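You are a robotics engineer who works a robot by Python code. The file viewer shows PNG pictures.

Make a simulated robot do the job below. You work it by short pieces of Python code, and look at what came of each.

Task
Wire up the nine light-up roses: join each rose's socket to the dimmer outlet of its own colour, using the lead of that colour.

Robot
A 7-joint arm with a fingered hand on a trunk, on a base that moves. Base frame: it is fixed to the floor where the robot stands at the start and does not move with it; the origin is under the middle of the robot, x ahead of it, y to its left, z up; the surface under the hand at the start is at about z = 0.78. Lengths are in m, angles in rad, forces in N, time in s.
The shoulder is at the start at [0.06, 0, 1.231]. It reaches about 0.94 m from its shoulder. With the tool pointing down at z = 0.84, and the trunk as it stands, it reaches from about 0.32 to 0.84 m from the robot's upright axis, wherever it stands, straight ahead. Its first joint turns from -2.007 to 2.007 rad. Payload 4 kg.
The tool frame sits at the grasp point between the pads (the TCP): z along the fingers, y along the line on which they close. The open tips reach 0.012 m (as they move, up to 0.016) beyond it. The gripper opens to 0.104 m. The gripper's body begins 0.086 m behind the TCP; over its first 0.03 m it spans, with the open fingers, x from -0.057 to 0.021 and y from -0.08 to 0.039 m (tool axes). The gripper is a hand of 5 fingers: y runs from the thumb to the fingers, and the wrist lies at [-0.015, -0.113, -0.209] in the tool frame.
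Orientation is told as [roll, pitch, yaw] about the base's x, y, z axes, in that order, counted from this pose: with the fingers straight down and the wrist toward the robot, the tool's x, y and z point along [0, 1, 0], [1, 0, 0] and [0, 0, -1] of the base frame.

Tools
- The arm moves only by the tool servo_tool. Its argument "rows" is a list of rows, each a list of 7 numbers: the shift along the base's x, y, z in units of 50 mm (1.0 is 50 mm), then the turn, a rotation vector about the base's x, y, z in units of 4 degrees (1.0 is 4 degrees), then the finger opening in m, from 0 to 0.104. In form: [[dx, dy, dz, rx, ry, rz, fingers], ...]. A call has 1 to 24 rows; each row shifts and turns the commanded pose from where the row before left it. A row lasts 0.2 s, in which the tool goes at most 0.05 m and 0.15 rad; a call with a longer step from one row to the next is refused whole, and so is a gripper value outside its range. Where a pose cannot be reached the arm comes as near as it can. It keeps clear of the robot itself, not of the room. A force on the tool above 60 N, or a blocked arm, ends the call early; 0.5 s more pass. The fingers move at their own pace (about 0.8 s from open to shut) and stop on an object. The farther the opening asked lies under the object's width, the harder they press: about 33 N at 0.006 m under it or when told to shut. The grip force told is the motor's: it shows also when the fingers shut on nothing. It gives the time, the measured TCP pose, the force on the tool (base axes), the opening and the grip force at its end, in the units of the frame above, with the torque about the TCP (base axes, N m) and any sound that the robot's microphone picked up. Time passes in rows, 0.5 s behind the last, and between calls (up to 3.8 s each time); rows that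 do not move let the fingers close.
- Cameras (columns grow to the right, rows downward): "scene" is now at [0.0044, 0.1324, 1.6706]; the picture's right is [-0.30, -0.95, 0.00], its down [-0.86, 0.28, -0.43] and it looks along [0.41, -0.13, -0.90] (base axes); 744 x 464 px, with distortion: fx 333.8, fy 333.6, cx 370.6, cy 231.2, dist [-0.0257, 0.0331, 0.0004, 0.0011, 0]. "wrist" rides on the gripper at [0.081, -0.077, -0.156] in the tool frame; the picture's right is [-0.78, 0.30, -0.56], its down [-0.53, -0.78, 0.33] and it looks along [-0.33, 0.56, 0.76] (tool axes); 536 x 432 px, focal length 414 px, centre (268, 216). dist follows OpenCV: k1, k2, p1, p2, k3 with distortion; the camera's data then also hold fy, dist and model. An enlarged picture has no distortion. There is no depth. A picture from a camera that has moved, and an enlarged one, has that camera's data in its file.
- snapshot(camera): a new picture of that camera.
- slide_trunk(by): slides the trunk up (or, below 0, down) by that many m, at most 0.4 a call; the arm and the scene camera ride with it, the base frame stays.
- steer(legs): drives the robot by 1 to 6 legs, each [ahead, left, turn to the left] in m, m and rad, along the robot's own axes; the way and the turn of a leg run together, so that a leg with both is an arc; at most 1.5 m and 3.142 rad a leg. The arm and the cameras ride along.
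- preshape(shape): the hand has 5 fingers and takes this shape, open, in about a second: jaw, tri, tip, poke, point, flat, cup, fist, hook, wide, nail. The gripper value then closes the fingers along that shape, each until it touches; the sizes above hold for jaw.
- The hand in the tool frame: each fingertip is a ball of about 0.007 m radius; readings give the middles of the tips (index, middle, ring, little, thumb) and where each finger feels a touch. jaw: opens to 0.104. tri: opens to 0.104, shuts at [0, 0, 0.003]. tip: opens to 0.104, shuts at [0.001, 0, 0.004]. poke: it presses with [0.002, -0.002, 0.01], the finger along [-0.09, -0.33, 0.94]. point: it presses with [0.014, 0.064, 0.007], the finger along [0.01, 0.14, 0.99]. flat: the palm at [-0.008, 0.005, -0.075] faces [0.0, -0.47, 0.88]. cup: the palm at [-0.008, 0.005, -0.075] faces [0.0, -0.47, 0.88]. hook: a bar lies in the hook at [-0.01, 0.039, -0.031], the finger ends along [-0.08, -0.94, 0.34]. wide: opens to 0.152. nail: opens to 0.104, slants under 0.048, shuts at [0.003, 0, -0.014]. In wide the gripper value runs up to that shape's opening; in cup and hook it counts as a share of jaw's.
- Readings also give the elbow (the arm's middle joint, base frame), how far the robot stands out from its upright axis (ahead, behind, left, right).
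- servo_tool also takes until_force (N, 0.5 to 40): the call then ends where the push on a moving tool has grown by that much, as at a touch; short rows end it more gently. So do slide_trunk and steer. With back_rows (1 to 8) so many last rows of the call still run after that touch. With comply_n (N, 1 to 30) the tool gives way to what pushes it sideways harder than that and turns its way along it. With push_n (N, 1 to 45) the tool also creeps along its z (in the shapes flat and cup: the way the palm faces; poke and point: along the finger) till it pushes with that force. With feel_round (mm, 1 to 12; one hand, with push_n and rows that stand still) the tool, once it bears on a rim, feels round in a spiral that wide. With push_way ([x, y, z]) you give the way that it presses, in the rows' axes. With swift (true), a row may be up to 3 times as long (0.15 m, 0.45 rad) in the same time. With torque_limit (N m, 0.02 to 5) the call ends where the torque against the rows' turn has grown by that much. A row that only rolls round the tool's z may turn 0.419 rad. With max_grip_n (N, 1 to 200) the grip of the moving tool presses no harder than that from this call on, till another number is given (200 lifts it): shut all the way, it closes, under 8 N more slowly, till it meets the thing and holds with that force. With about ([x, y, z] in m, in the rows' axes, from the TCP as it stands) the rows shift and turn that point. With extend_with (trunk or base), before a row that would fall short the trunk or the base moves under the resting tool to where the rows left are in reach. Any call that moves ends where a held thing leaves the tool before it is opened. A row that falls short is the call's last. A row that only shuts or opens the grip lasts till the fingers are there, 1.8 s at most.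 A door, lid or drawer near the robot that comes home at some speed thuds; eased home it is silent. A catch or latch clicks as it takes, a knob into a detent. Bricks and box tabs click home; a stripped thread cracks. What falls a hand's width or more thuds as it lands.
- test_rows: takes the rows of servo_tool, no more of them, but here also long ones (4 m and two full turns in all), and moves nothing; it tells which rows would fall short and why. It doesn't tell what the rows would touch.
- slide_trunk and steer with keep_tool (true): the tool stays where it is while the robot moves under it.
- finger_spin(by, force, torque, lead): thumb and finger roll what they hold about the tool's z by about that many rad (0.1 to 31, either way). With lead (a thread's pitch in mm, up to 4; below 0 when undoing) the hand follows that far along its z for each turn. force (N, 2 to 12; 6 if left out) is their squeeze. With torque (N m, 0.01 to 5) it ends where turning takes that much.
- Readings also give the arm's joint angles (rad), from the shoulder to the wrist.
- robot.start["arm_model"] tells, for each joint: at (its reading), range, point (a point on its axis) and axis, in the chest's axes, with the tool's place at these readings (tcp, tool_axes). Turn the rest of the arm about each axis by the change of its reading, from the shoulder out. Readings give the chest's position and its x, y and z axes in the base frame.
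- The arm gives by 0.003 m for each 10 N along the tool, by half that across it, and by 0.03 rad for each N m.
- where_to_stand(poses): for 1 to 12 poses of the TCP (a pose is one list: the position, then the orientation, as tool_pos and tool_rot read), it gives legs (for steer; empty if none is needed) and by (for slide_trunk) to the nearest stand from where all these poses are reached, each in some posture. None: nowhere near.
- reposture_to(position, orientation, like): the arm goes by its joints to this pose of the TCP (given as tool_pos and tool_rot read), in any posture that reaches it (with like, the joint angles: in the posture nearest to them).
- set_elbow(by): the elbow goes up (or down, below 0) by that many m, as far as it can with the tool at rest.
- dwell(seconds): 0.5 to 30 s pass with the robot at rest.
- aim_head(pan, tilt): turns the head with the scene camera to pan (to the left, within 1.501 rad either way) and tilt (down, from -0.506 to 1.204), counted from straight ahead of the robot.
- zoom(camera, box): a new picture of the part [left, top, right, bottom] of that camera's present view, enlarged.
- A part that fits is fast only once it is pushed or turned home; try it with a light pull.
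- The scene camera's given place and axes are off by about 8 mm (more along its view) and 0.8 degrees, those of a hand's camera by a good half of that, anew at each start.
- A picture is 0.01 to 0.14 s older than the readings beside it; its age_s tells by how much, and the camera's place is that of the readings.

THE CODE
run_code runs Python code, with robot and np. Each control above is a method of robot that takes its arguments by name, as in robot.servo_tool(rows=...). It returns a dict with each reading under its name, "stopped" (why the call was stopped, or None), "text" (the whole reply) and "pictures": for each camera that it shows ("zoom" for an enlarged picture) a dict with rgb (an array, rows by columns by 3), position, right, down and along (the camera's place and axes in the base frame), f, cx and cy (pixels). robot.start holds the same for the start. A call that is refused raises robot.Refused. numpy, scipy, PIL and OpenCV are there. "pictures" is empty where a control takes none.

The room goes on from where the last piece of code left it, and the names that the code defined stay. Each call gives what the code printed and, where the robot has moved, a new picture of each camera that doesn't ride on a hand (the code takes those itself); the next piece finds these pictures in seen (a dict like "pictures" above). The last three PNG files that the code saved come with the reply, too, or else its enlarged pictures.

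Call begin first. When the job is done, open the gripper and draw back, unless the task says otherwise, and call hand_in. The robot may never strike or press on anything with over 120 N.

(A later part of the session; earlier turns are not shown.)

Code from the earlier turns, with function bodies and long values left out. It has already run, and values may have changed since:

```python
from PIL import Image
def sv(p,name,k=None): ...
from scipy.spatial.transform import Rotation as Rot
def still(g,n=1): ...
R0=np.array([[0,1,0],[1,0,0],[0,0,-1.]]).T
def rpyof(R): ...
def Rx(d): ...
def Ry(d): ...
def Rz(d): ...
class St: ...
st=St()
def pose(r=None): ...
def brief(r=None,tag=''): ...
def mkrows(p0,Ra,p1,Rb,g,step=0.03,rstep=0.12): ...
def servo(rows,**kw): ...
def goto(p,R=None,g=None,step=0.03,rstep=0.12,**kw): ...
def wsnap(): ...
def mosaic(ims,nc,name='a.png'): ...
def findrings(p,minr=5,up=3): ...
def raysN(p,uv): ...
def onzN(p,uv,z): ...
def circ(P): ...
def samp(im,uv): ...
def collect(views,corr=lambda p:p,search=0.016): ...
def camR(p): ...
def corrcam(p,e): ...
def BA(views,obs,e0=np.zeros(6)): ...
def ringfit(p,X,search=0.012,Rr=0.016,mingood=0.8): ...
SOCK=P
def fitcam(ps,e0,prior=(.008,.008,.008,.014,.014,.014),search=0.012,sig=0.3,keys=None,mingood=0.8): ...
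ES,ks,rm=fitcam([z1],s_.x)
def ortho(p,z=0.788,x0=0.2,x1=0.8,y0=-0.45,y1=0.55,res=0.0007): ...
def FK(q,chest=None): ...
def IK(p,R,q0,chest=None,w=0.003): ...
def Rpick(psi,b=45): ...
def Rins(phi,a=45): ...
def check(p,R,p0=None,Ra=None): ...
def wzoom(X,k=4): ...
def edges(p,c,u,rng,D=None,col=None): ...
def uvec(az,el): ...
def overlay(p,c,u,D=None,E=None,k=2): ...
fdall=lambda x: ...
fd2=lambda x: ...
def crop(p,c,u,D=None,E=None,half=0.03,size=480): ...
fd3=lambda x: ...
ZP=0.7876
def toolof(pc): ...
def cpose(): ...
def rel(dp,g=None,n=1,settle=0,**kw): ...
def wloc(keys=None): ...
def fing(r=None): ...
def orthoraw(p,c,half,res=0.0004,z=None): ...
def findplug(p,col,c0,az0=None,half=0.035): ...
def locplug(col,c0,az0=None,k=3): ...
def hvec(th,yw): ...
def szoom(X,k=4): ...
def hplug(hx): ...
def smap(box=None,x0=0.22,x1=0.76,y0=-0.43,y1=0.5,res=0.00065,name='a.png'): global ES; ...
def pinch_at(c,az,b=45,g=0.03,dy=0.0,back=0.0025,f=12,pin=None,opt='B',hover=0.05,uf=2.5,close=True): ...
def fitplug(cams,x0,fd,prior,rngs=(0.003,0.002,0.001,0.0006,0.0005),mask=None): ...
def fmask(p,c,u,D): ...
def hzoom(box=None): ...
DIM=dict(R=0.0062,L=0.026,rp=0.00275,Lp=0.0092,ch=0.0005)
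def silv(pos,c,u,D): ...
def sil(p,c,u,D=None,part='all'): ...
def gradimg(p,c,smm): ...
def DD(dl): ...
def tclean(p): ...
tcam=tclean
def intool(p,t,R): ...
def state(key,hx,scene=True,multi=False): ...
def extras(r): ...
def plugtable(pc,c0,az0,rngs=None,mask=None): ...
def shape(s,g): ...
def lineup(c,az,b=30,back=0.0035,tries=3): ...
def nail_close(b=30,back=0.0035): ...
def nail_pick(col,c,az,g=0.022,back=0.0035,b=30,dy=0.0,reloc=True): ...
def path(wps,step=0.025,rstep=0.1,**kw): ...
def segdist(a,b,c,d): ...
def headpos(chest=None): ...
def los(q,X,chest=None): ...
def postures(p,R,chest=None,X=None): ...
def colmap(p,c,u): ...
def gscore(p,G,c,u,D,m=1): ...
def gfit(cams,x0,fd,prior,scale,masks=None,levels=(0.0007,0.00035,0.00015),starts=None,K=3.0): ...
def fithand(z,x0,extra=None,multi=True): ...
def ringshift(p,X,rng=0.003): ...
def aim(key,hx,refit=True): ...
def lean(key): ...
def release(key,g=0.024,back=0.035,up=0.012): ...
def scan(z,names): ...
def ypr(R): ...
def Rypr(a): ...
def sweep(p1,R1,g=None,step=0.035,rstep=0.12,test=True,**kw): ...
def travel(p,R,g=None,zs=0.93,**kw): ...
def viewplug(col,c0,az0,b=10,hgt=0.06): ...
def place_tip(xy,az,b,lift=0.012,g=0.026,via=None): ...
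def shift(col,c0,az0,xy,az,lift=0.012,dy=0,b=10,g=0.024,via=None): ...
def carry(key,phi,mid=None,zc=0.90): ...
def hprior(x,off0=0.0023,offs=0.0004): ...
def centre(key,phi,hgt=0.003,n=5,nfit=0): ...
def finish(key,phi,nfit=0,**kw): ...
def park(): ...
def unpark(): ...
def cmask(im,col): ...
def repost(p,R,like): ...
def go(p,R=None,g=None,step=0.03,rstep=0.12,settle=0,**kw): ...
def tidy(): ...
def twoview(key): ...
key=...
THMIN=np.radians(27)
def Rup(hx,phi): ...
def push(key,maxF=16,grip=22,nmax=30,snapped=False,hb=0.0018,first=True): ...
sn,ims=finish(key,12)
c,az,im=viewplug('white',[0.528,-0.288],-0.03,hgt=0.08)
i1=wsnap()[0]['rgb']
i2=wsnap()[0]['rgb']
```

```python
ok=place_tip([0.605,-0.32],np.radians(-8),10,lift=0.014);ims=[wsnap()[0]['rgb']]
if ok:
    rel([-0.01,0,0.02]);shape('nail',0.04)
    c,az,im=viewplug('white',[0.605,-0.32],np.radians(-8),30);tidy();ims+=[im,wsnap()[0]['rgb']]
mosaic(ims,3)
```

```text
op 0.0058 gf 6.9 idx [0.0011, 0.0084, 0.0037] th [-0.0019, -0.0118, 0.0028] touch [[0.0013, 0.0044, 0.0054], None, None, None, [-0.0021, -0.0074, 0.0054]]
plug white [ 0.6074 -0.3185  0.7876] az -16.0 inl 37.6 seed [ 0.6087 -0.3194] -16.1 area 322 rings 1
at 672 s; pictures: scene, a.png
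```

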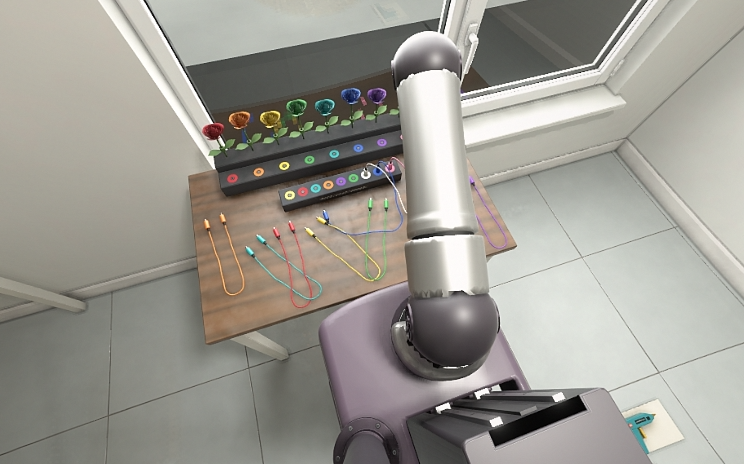

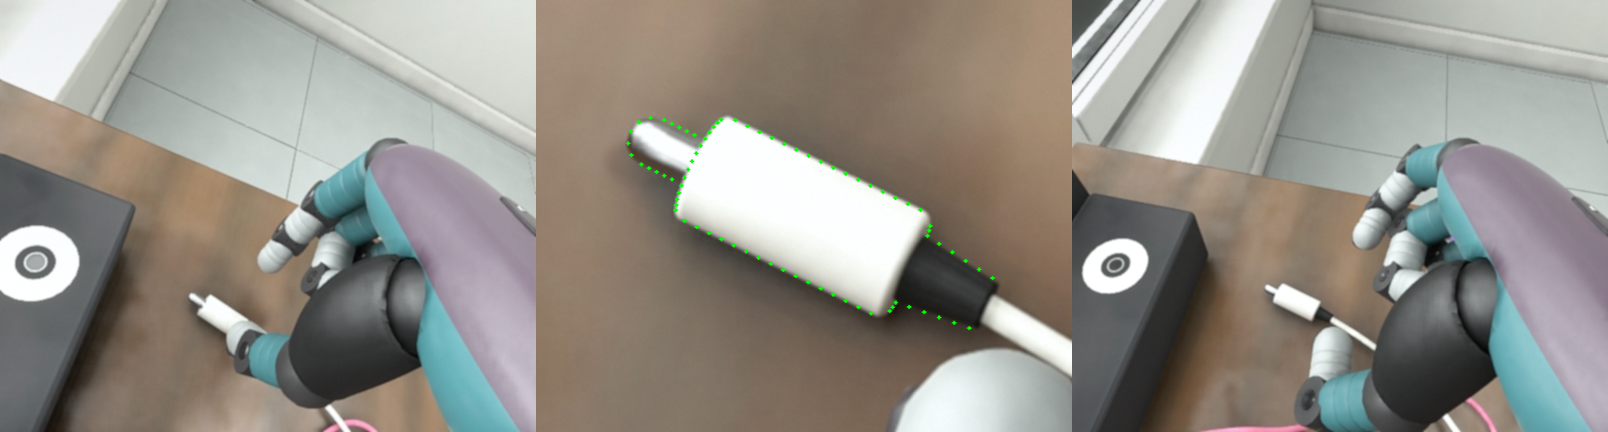

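```python
def airview(th0=None,sig=0.12):
    p,e,ks,rm=wloc();t,R=toolof(corrcam(p,e));zs=szoom(t,6);zw=szoom(t,3)
    es,ks2,rm2=fitcam([zs,zw],ES,search=0.006,prior=(.002,.002,.002,.002,.002,.002))
    st.th0=st.hx[3] if th0 is None else np.radians(th0);st.thsig=sig
    st.hx,ims=fithand(hzoom(),st.hx,extra=intool(corrcam(zs,es),t,R));st.th0=st.hx[3];st.thsig=0.03;print('rings',len(ks),len(ks2));return ims
def fithand(z,x0,extra=None,multi=True):
    q=tcam(z);x0=np.r_[x0[:5],0.0];cams=[q]+([extra] if extra is not None else []);ft=np.array(st.r['fingertips']);m=(ft[0]+ft[4])/2
    def piv(dt,dy):
        x=x0.copy();s=(x[:3]-m)@hvec(x[3],x[4]);b=x[:3]-s*hvec(x[3],x[4]);x[3]+=dt;x[4]+=dy;x[:3]=b+s*hvec(x[3],x[4]);return x
    starts=[x0]+([piv(0,d_) for d_ in (-0.12,0.12)]+[piv(-0.14,0.08),piv(-0.14,0),piv(0.1,0)]+[x0+np.r_[hvec(x0[3],0)*d_,0,0,0] for d_ in (-0.002,0.002)]+[x0+[0,d_,0,0,0,0] for d_ in (-0.0012,0.0012)] if multi else [])
    x,sc=gfit(cams,x0,lambda x:(x[:3],hvec(x[3],x[4]),DD(x[5])),hprior,[.0005,.0005,.0005,.03,.03,.0001],masks=[fmask,fmask][:len(cams)],starts=starts,levels=(0.0007,0.00035,0.00015,0.00015))
    tip=x[:3]+hvec(x[3],x[4])*(DIM['L']/2+DIM['Lp'])
    print('inhand c',np.round(x[:3]*1000,1),'th',round(np.degrees(x[3]),1),'yw',round(np.degrees(x[4]),1),'dl',round(x[5]*1000,2),'tip',np.round(tip*1000,1),'score',round(sc,1),'prior',np.round(hprior(x),1))
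    ims=[crop(p,x[:3],hvec(x[3],x[4]),DD(x[5]),half=0.026,size=536)[52:484] for p in cams]
    return x,(ims[0] if extra is None else ims)
def to_rose(key,phi,mid,phi0=5):
    t,R=cpose();X=SOCK[key]
    sweep([t[0],t[1],0.87],R,step=0.02);sweep(mid,Rins(phi0,60),step=0.025,rstep=0.1);servo(still(0,2));fing();ims=airview()
    return ims
def at_rose(key,phi,zc=0.925):
    X=SOCK[key];t,R=cpose()
    sweep([0.635,X[1],max(zc,t[2])],Rins(phi,60),step=0.025,rstep=0.1);tidy()
    R=Rup(st.hx,phi);tip,u=hplug(st.hx)
    sweep(X+[-0.012,0,0.045]-R@tip,R,step=0.02,until_force=5);sweep(X+[0,0,0.012]-R@tip,R,step=0.01,until_force=5);servo(still(0,2));fing();brief()
    st.hx,im=fithand(hzoom(),st.hx);st.th0=st.hx[3];st.thsig=0.01
    st.hx,t,R,err,ims=aim(key,st.hx,refit=False);return [im]+ims+[wsnap()[0]['rgb']]
st.thsig=0.02
ok,ims=nail_pick('white',c,az,reloc=False,g=0.021,back=0.003);print(ok)
if ok:
    key='rwhite';ims=ims[1:]+to_rose(key,70,[0.58,-0.30,0.91]);ims+=at_rose(key,70)
mosaic(ims,3)
```

```text
down at [ 1.0298 -1.6309  0.6911] []
op 0.0212 gf 0.0 idx [0.0031, 0.0184, -0.0132] th [0.0016, -0.0182, -0.015] touch None
lineup: along -2.4 left 0.5 yaw -0.9 score 46.0
lineup: along -0.9 left -0.4 yaw -0.7 score 47.1
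op 0.0059 gf 5.4 idx [0.0026, 0.0095, -0.0136] th [0.0018, -0.0128, -0.0155] touch [[0.0024, 0.0052, -0.0132], None, None, None, [0.0017, -0.007, -0.0137]]
inhand c [  3.6  -1.3 -11. ] th 30.2 yw -3.1 dl 0.05 tip [22.7 -2.5  0.2] score 30.7 prior [-0.3  0.2 -0.5  0.2  0.4]
True
op 0.0054 gf 5.5 idx [0.0036, 0.0089, -0.0124] th [0.0023, -0.0126, -0.015] touch [[0.0024, 0.0043, -0.0113], None, None, None, [0.0013, -0.007, -0.0124]]
inhand c [  4.   -1.9 -10.5] th 28.7 yw -3.6 dl 0.01 tip [23.4 -3.3  0.2] score 27.9 prior [-0.8  0.1 -0.6 -0.2  0.1]
rings 1 8
op 0.005 gf 5.5 idx [0.0036, 0.0089, -0.0124] th [0.0016, -0.0129, -0.015] touch [[0.0025, 0.0042, -0.0109], None, None, None, [0.0014, -0.0079, -0.0119]]
 t 700.2 p [0.7052, -0.3055, 0.8621] rot [-1.068, -0.066, 1.22] F [0.14, 0.0, 0.11] op 0.005 gf 5.5 q [0.572, 1.559, -0.229, 0.934, -1.183, -1.098, -0.463] 
inhand c [  3.7  -2.1 -10.6] th 26.3 yw -2.4 dl 0.04 tip [23.5 -3.  -0.8] score 33.1 prior [-1.   0.  -0.4 -1.4  0.3]
tip-socket mm [-1.5  0.7 11.1] axis [-0.031  0.038 -0.999] ringshift mm [-0.5  1.6] q 0.55
at 700 s; pictures: scene, a.png
```

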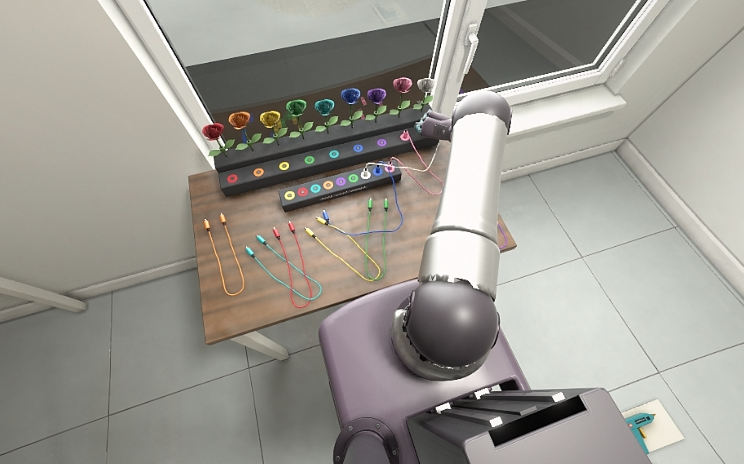

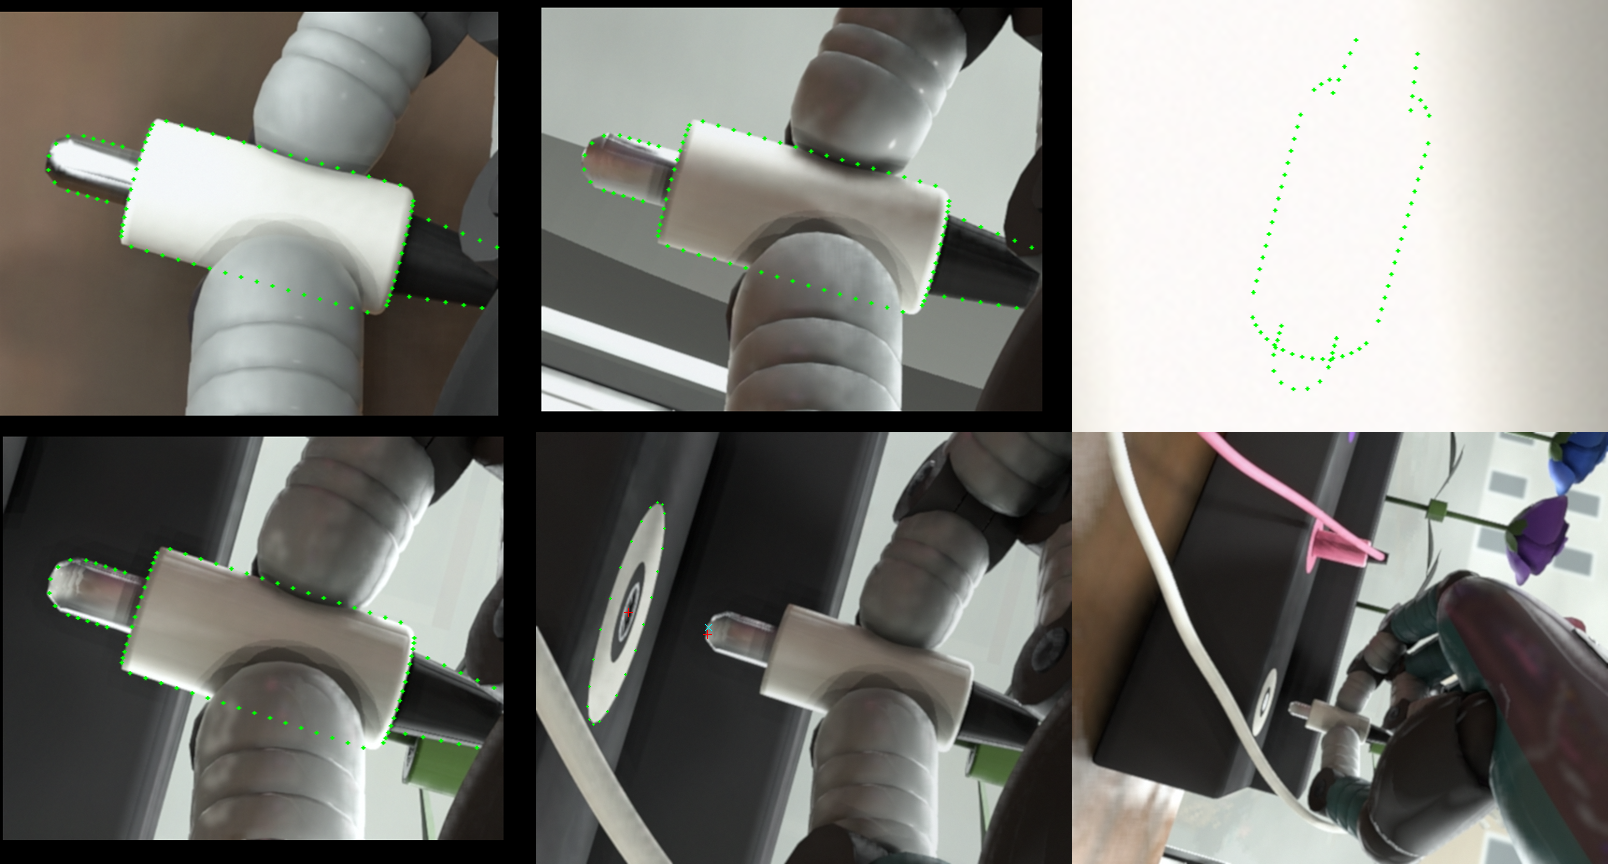

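```python
sn,ims=finish(key,70,back=0.05);print(sn);mosaic(ims,3)
```

```text
tip-socket mm [-1.5  0.7 11.1] axis [-0.031  0.038 -0.999] ringshift mm [-0.5  1.6] q 0.56
tip-socket mm [1.  0.5 4.5] axis [-0.007  0.003 -1.   ] ringshift mm [-0.4  1.1] q 0.52
tip-socket mm [-0.3  0.2  3.5] axis [-0.007  0.002 -1.   ] ringshift mm [-0.3  0.4] q 0.52
-1.3:(0.1 0.2 -0.0) -1.4:(0.5 0.1 -0.2) -1.5:(-0.1 0.2 0.3) -3.6:(-0.6 1.1 0.4) -5.2:(-0.2 1.0 1.6) -5.0:(0.2 0.1 2.4) -4.4:(0.1 -0.3 2.8) -5.9:(-0.9 -0.9 4.2) -7.4:(-0.4 -0.4 5.2) -7.9:(-0.5 0.3 6.1) -7.9:(-1.2 0.1 6.4) -9.8:(-0.6 0.6 7.8) -10.0:(-1.2 0.4 8.1) -8.8:(-0.6 0.2 9.5) -9.1:(-0.5 0.1 10.2) -12.3:(-0.4 0.1 8.3) -12.4:(-0.7 0.2 7.8) -13.1:(-0.6 -0.1 8.3)*snap -14.2:(0.1 0.3 8.0) -14.4:(-0.3 0.0 9.6) -14.5:(-1.8 -0.2 11.7)
op 0.0035 gf 22.6 idx [0.0027, 0.0074, -0.0129] th [0.001, -0.0116, -0.0151] touch [[0.0017, 0.0043, -0.0085], None, None, None, [0.0025, -0.0067, -0.011]]
pull [6.82, 4.3, 3.47, 2.39, 0.12, 0.79, -0.89, -3.02]
withdrawn None None
True
at 729 s; pictures: scene, a.png
```

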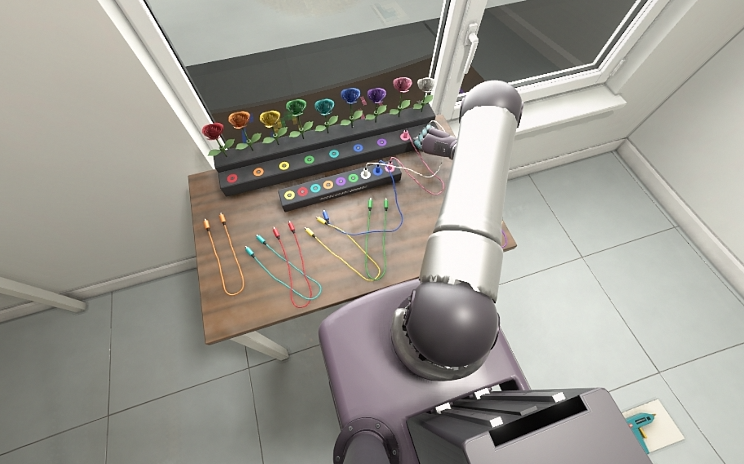

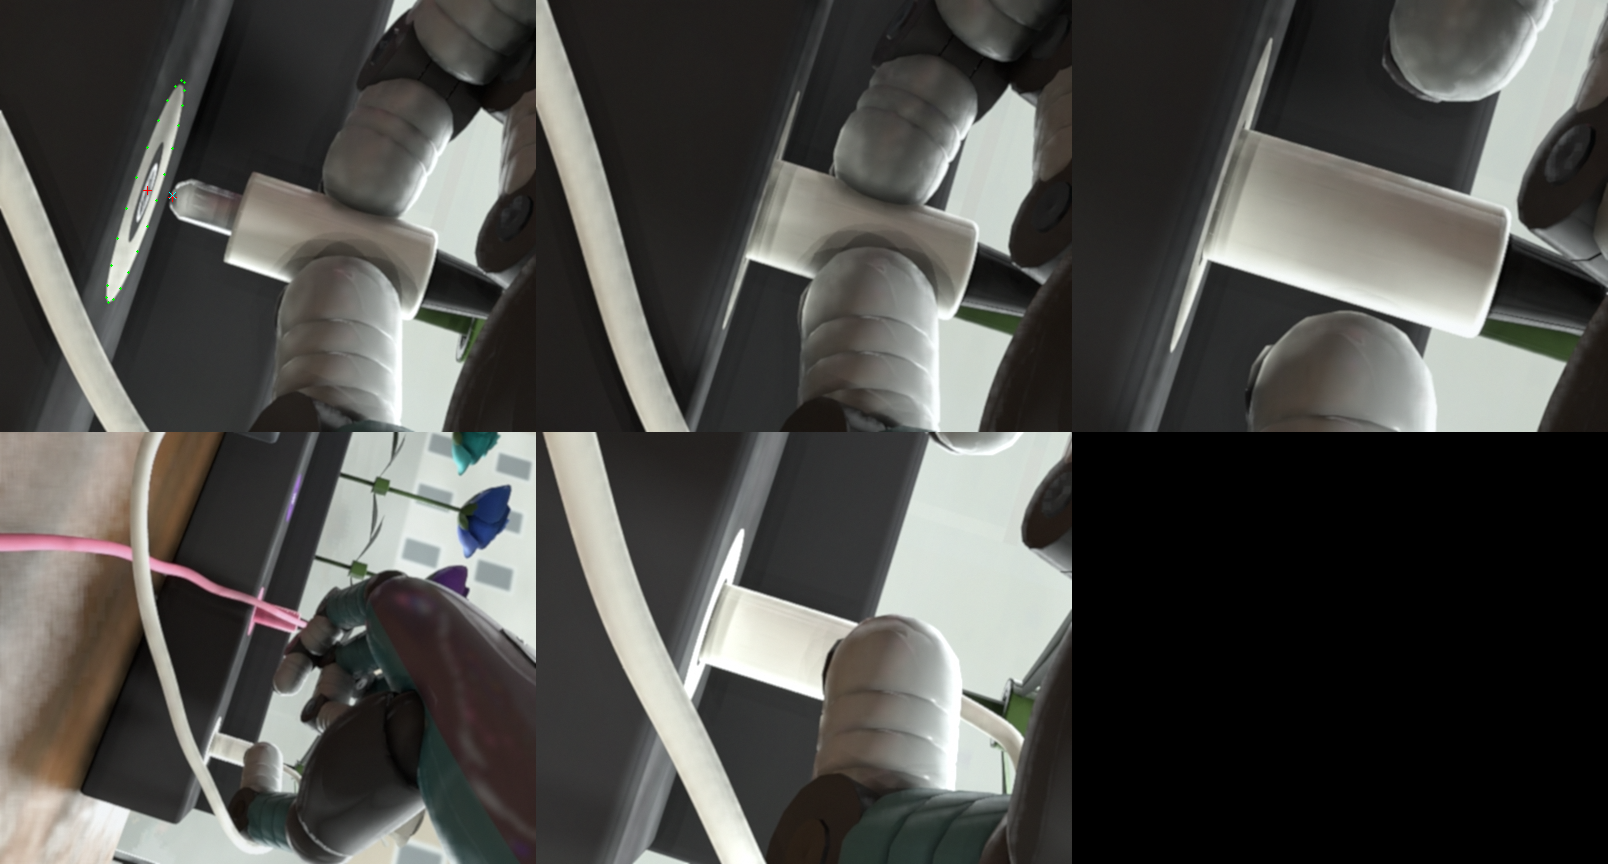

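```python
r=rel([-0.012,0.02,0.035],n=5,until_force=2.5);print(r['stopped'],r.get('touch'));i0=wsnap()[0]['rgb']
r=rel([-0.01,0.0,0.06],n=6,until_force=2.5);print(r['stopped'],r.get('touch'));i1=wsnap()[0]['rgb']
mosaic([i0,i1],2,'b.png')
if not r['stopped']: park();zmap=smap(y1=0.25)
```

```text
None None
None None
at 741 s; pictures: scene, b.png, a.png
```

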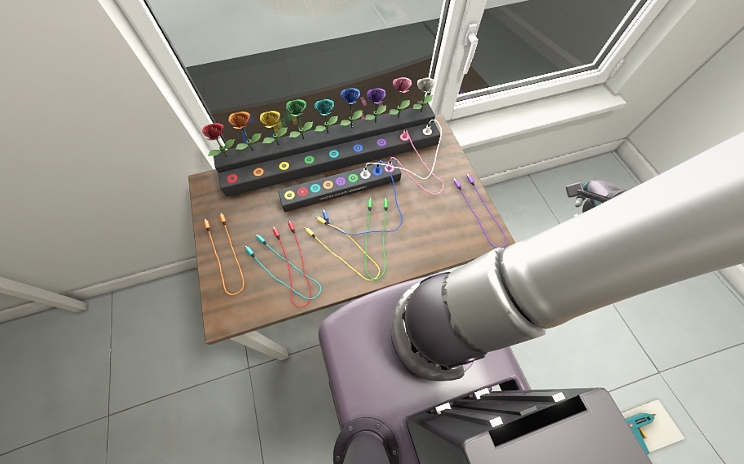

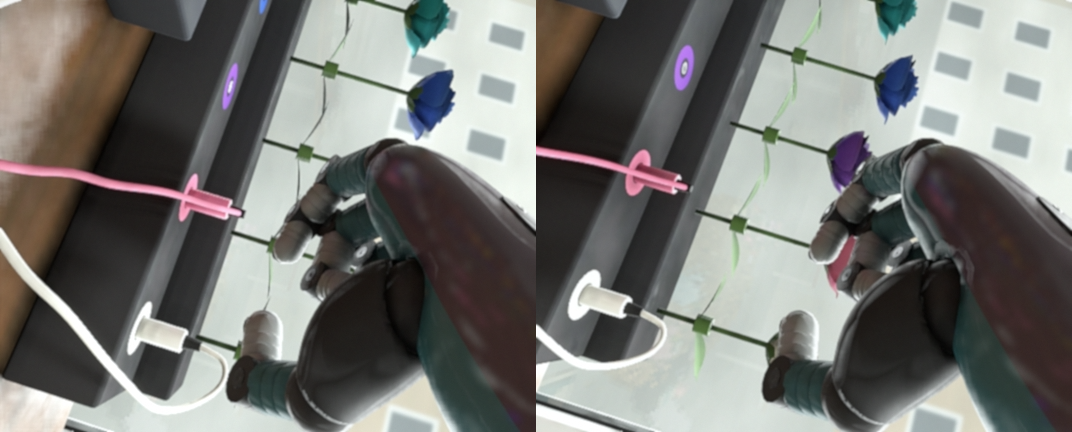

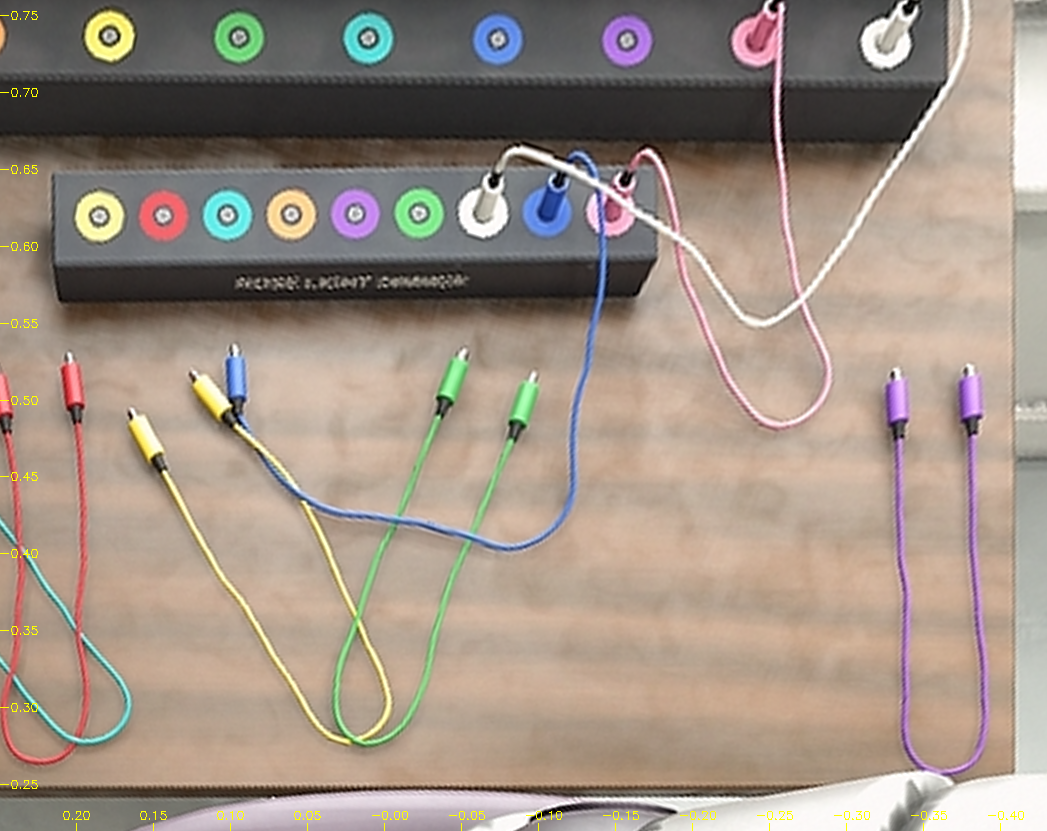

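```python
unpark();shape('tip',0.04)
travel([0.45,0.0,0.88],Rz(-30)@R0);servo(still(0.04,1));tidy()
p,e,ks,rm=wloc();zc=corrcam(wzoom([0.48,0.085,ZP],2.2),e);sv(zc,'b.png',2)
Image.fromarray(ortho(zc,ZP,0.40,0.55,0.0,0.17,0.0002)).save('a.png')
```

```text
at 751 s; pictures: scene, b.png, a.png
```

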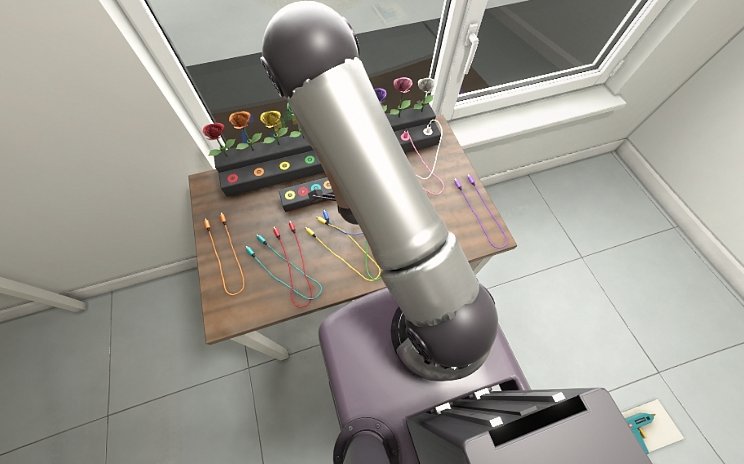

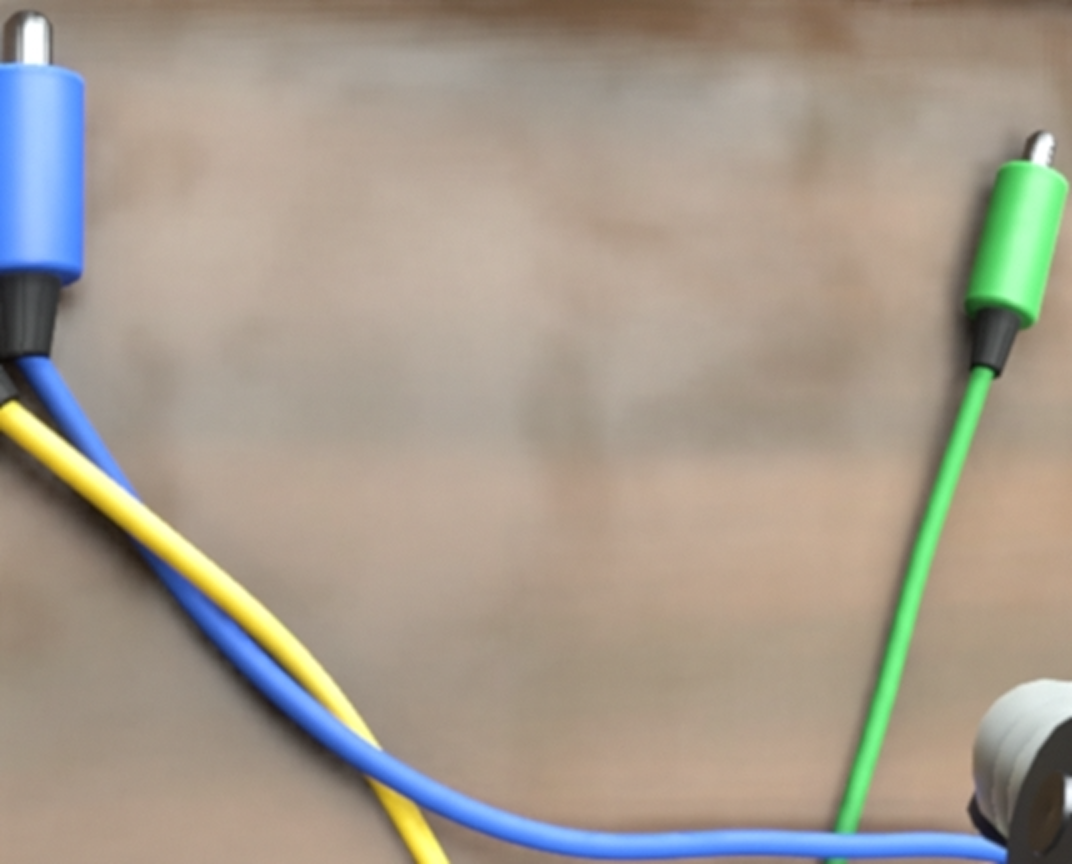

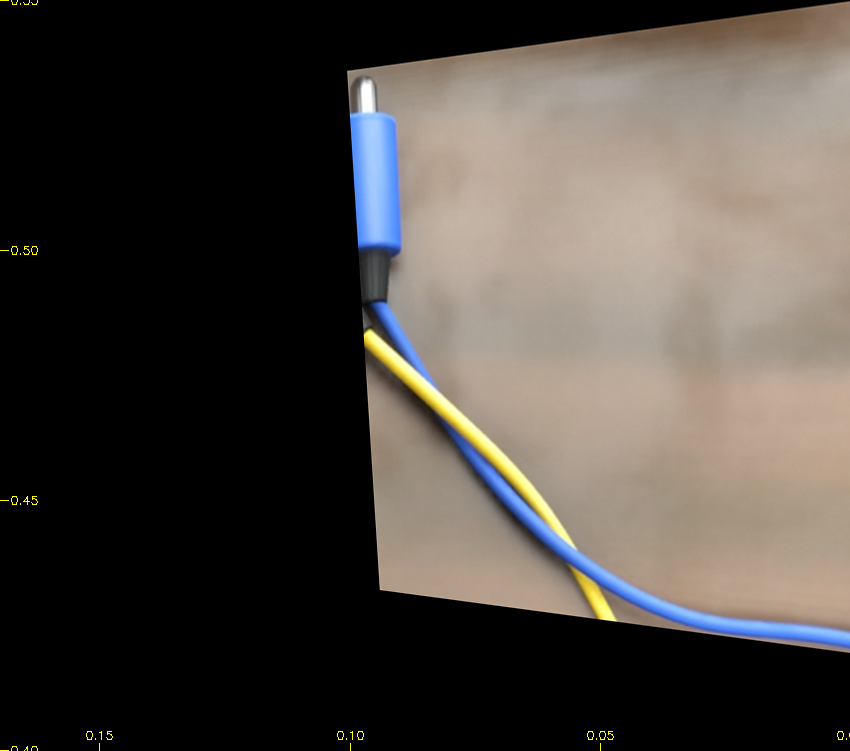

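```python
c,az,im=viewplug('yellow',[0.502,0.112],np.radians(40));tidy();brief()
ok=pinch_at(c,az,b=10,g=0.022,dy=0.005,hover=0.03,f=7,back=-0.005);i1=wsnap()[0]['rgb']
if ok and st.r.get('touch'): ok=place_tip([0.515,0.025],np.radians(-5),10,lift=0.03)
rel([-0.01,0.02,0.04],n=2);mosaic([im,i1,wsnap()[0]['rgb']],3)
```

```text
plug yellow [0.5006 0.1121 0.7876] az 39.7 inl 46.7 seed [0.5011 0.1112] 40.5 area 321 rings 7
 t 754.7 p [0.4773, 0.11, 0.8462] rot [0.173, 0.004, -0.871] F [0.23, 0.11, 0.21] op 0.0383 gf 0.0 q [-0.761, 1.122, -0.291, 1.957, 1.285, -0.387, 0.288] 
down at [-0.7071  0.828   2.532 ] ['dred', 'dteal', 'dorange', 'dpurple', 'dgreen', 'dwhite']
op 0.021 gf 0.0 idx [0.0, 0.0182, 0.0048] th [-0.0009, -0.0191, 0.003] touch None
op 0.0094 gf 6.8 idx [0.0009, 0.0108, 0.0042] th [0.0, -0.0112, 0.0032] touch [[-0.0004, 0.0061, 0.0049], None, None, None, [0.0013, -0.0057, 0.005]]
op 0.0061 gf 7.2 idx [0.0009, 0.0108, 0.0042] th [0.0004, -0.0109, 0.003] touch [[-0.0004, 0.0072, 0.0055], None, None, None, [0.0022, -0.0046, 0.005]]
at 773 s; pictures: scene, a.png
```

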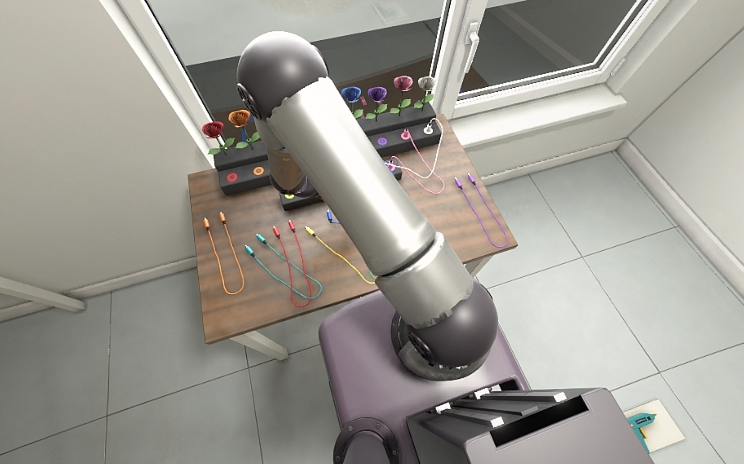

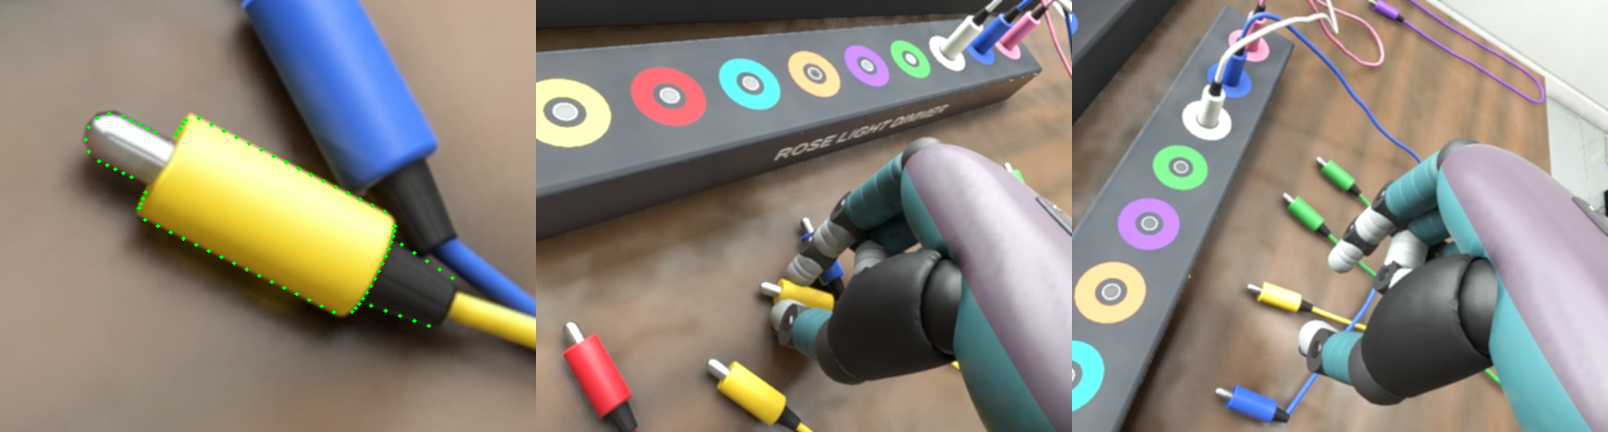

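```python
shape('nail',0.04)
c,az,im=viewplug('blue',[0.512,0.085],0,30);tidy();ims=[im,wsnap()[0]['rgb']]
st.thsig=0.02
ok,i2=nail_pick('blue',c,az,reloc=False,g=0.021,back=0.003);print(ok);brief();mosaic(ims+i2,2)
```

```text
plug blue [0.506  0.0879 0.7876] az -3.5 inl 53.4 seed [0.5066 0.0874] -2.4 area 344 rings 7
down at [-1.0273 -0.3222  1.0604] ['dorange', 'dpurple', 'dgreen']
op 0.0214 gf 0.1 idx [0.0041, 0.0177, -0.0142] th [0.003, -0.0174, -0.0147] touch [None, None, None, None, [-0.0017, -0.0208, -0.0067]]
lineup: along 0.9 left -0.0 yaw -0.3 score 68.0
op 0.0059 gf 6.4 idx [0.004, 0.0096, -0.013] th [0.0021, -0.0131, -0.0144] touch [[0.0032, 0.0045, -0.0122], None, None, None, [0.0023, -0.007, -0.012]]
inhand c [  4.8  -1.7 -10.2] th 29.4 yw -5.0 dl 0.03 tip [24.1 -3.6  0.7] score 44.5 prior [-0.5 -0.2 -0.9 -0.5  0.2]
True
 t 786.6 p [0.5051, 0.0866, 0.7965] rot [0.521, -0.002, -1.63] F [-0.4, -0.1, -0.6] op 0.0059 gf 6.4 q [-0.768, 1.353, -0.244, 1.665, 2.005, -0.618, 0.463]
at 787 s; pictures: scene, a.png
```

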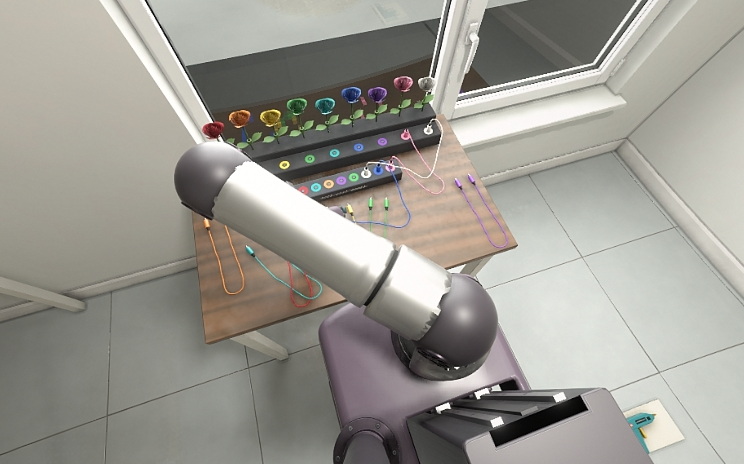

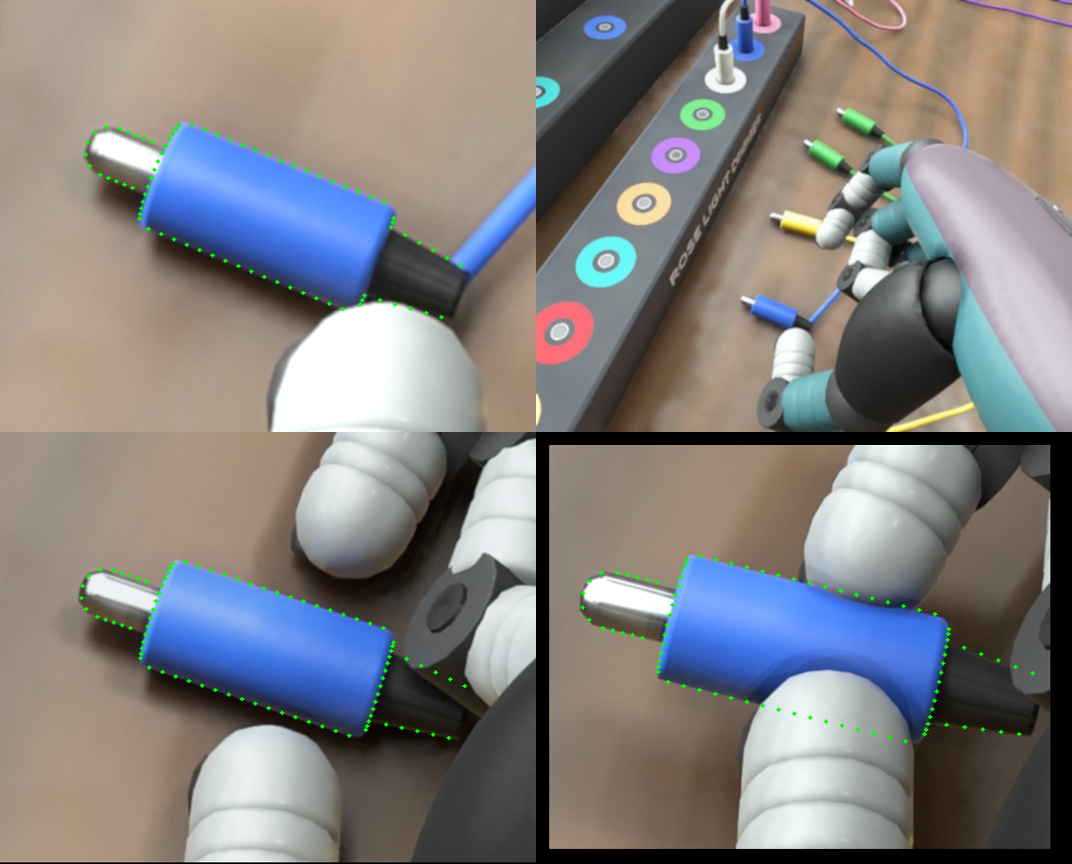

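```python
key='rblue';ims=to_rose(key,62,[0.53,-0.15,0.93],phi0=10);sv(szoom([0.55,-0.12,0.85],3),'b.png')
sweep([0.62,-0.15,0.945],Rins(40,60),step=0.025)
ims+=at_rose(key,62,zc=0.945);mosaic(ims,3)
```

```text
op 0.0055 gf 10.6 idx [0.0037, 0.0091, -0.0132] th [0.003, -0.0124, -0.0147] touch [[0.0043, 0.0035, -0.0108], None, None, None, [0.0032, -0.0079, -0.0126]]
inhand c [  5.5  -1.9 -10.2] th 26.6 yw -5.1 dl -0.18 tip [25.3 -3.9 -0.3] score 47.6 prior [-0.9  0.2 -0.9 -0.4 -1.2]
rings 4 4
op 0.0055 gf 12.0 idx [0.0037, 0.0091, -0.0132] th [0.0032, -0.0123, -0.0148] touch [[0.0045, 0.0047, -0.0111], None, None, None, [0.0038, -0.0072, -0.0115]]
 t 802.8 p [0.7083, -0.0677, 0.8629] rot [-1.099, -0.094, 1.081] F [-0.15, -0.16, 0.06] op 0.0055 gf 12.0 q [-0.101, 1.447, -0.398, 1.478, -0.316, -1.14, -0.73] 
inhand c [  5.   -2.2 -10.3] th 27.4 yw -3.1 dl -0.23 tip [24.7 -3.4 -0.1] score 13.0 prior [-1.6  0.7 -0.5  0.5 -1.6]
tip-socket mm [ 1.7 -0.5  9.8] axis [ 0.022  0.032 -0.999] ringshift mm [2.9 0.1] q 0.14
at 803 s; pictures: scene, b.png, a.png
```

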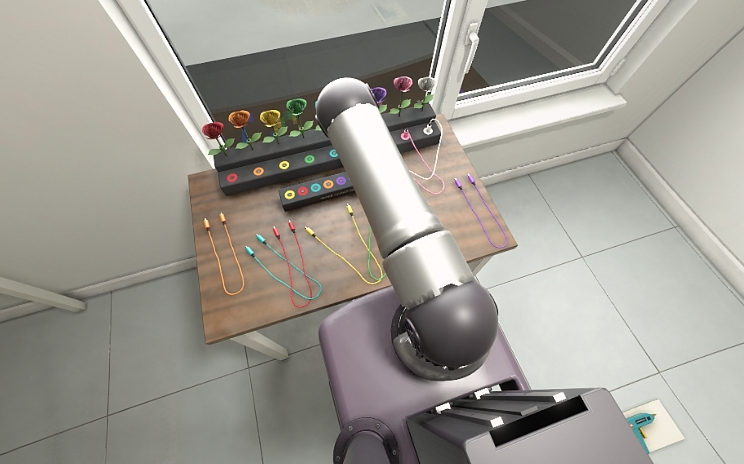

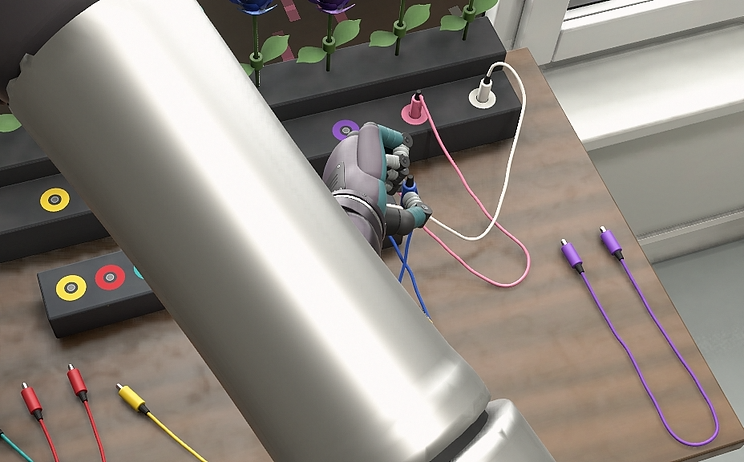

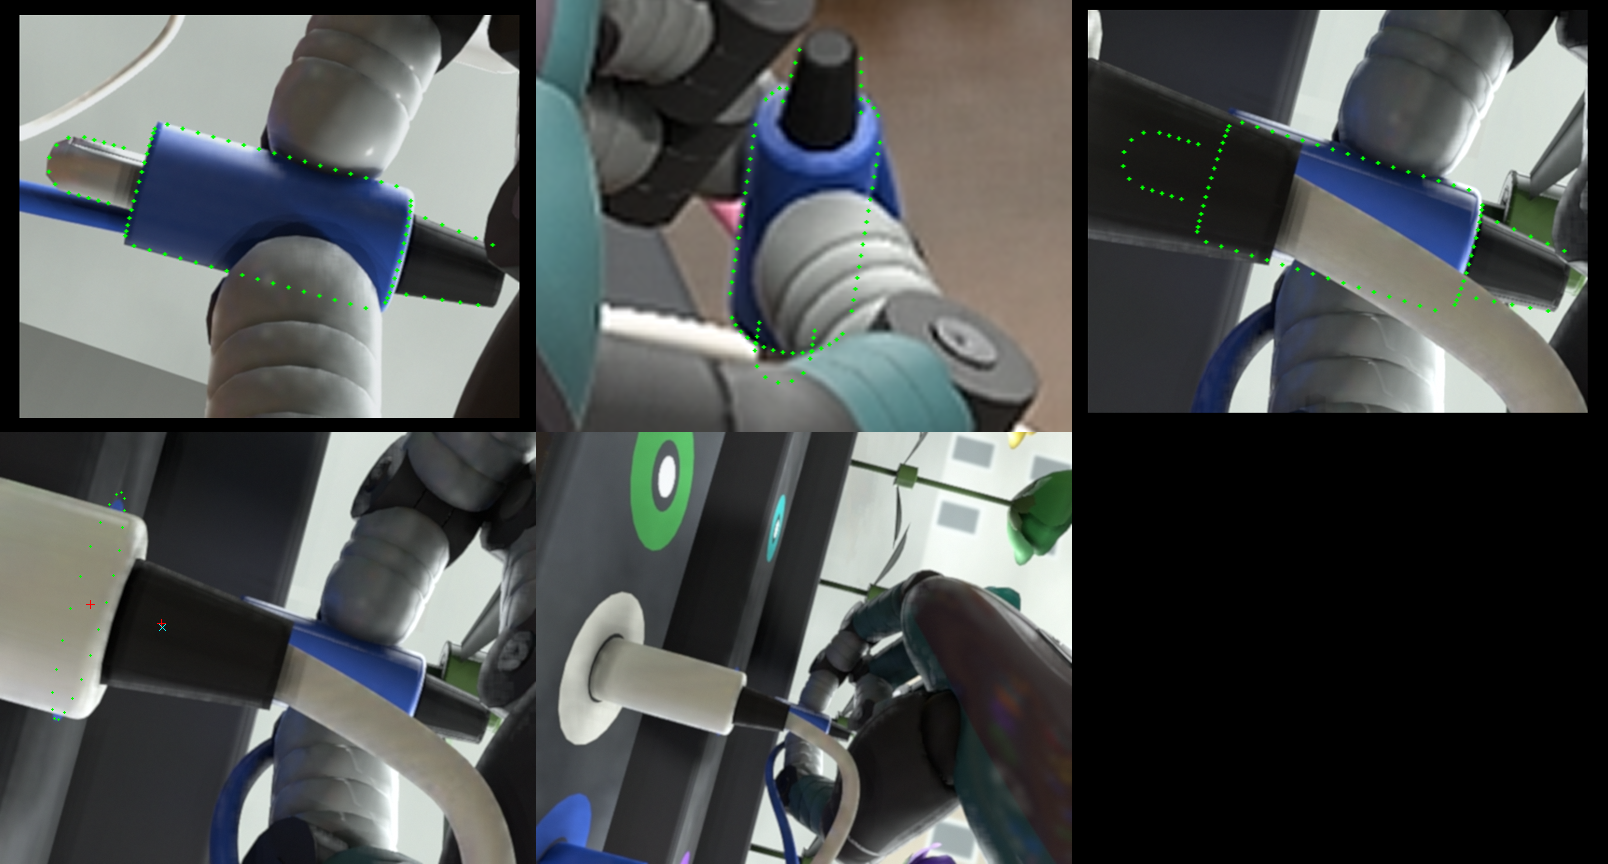

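```python
def rehover(key,phi,hgt=0.014):
    X=SOCK[key];R=Rup(st.hx,phi);tip,u=hplug(st.hx)
    sweep(X+[0,0,hgt]-R@tip,R,step=0.008,rstep=0.05,until_force=5);servo(still(0,2));fing()
    st.thsig=0.03;st.hx,im=fithand(hzoom(),st.hx);st.th0=st.hx[3];st.thsig=0.01
    st.hx,t,R,err,ims=aim(key,st.hx,refit=False);return [im]+ims+[wsnap()[0]['rgb']]
st.hx=np.array([0.0055,-0.0019,-0.0102,np.radians(26.6),np.radians(-5.1),0]);st.th0=np.radians(27)
ims=rehover(key,73);mosaic(ims,3)
```

```text
op 0.0055 gf 12.2 idx [0.0037, 0.0091, -0.0132] th [0.0032, -0.0123, -0.0148] touch [[0.0044, 0.004, -0.0098], None, None, None, [0.0044, -0.0066, -0.0108]]
inhand c [  5.7  -2.2 -10. ] th 26.1 yw -0.3 dl -0.32 tip [25.6 -2.3 -0.2] score 31.2 prior [-1.8  0.8 -0.  -0.5 -2.1]
tip-socket mm [-0.6  2.8 14.9] axis [ 0.01   0.081 -0.997] ringshift mm [ 0.1 -0.2] q 0.37
at 805 s; pictures: scene, a.png
```

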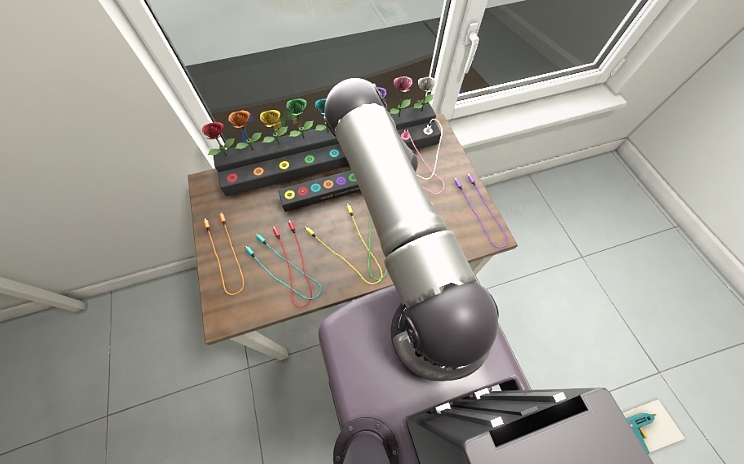

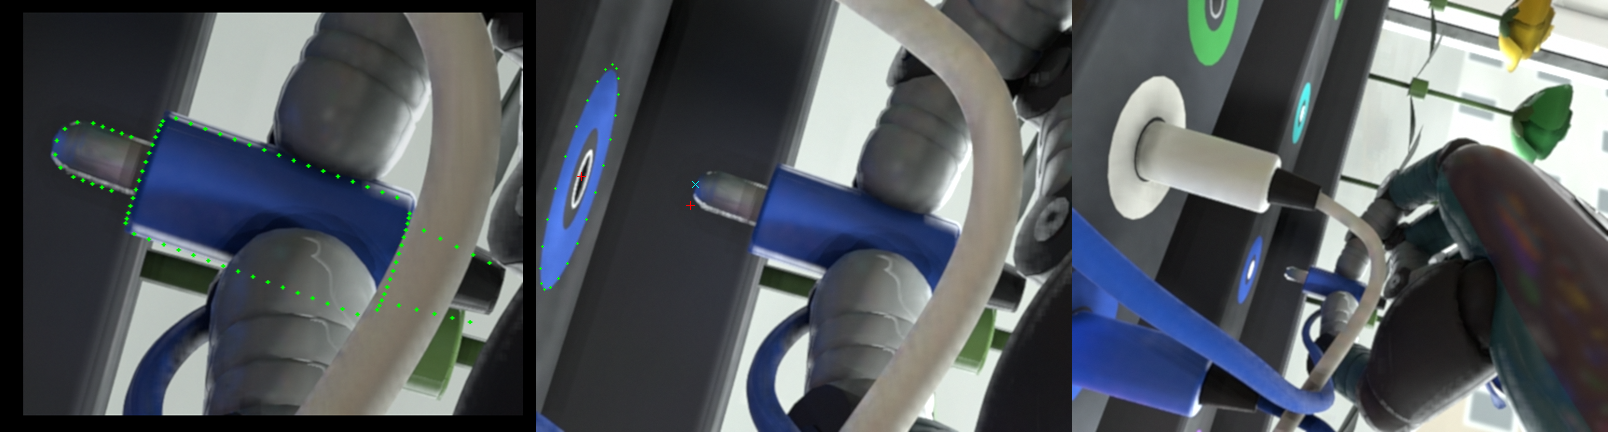

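```python
st.hx[4]=np.radians(-2.5);st.hx[1]+=0.0004;st.thsig=0.015
sn,ims=finish(key,73,nfit=0,back=0.03,up=0.02);print(sn);mosaic(ims,3)
```

```text
tip-socket mm [-0.8  2.5 14.9] axis [-0.002  0.043 -0.999] ringshift mm [ 0.1 -0.1] q 0.37
tip-socket mm [-1.7  1.1  5.2] axis [-0.014  0.007 -1.   ] ringshift mm [-1.   0.9] q 0.3
tip-socket mm [0.5 0.4 3.3] axis [-0.015  0.008 -1.   ] ringshift mm [-0.9  1.1] q 0.24
-2.0:(0.1 -0.4 -0.3) -1.9:(0.1 -0.3 -0.3) -3.5:(-0.4 0.2 0.1) -3.5:(0.2 -0.3 -0.2) -5.3:(0.1 0.3 1.5) -6.0:(0.4 0.6 2.1) -7.3:(0.4 0.3 3.0) -7.6:(0.4 -0.1 3.9) -8.1:(-0.8 -0.1 5.6) -8.6:(-0.5 0.2 6.0) -8.2:(-1.3 1.0 7.0) -8.2:(-1.1 0.7 7.7) -9.6:(-0.9 0.3 8.5) -10.1:(-0.7 0.4 9.5) -11.0:(-0.5 0.6 9.9) -12.6:(-0.0 0.5 8.3) -14.0:(-0.5 -0.5 7.8)*snap -14.5:(0.8 -0.1 9.3) -14.5:(0.9 -0.1 10.5) -14.8:(1.1 0.5 11.7)
op 0.003 gf 22.1 idx [0.0035, 0.0087, -0.0132] th [-0.0001, -0.011, -0.0153] touch [[0.0027, 0.005, -0.0097], None, None, None, [0.002, -0.0066, -0.0114]]
pull [7.55, 4.65, 2.67, 2.98, 1.16, -1.53]
withdrawn None None
True
at 832 s; pictures: scene, a.png
```

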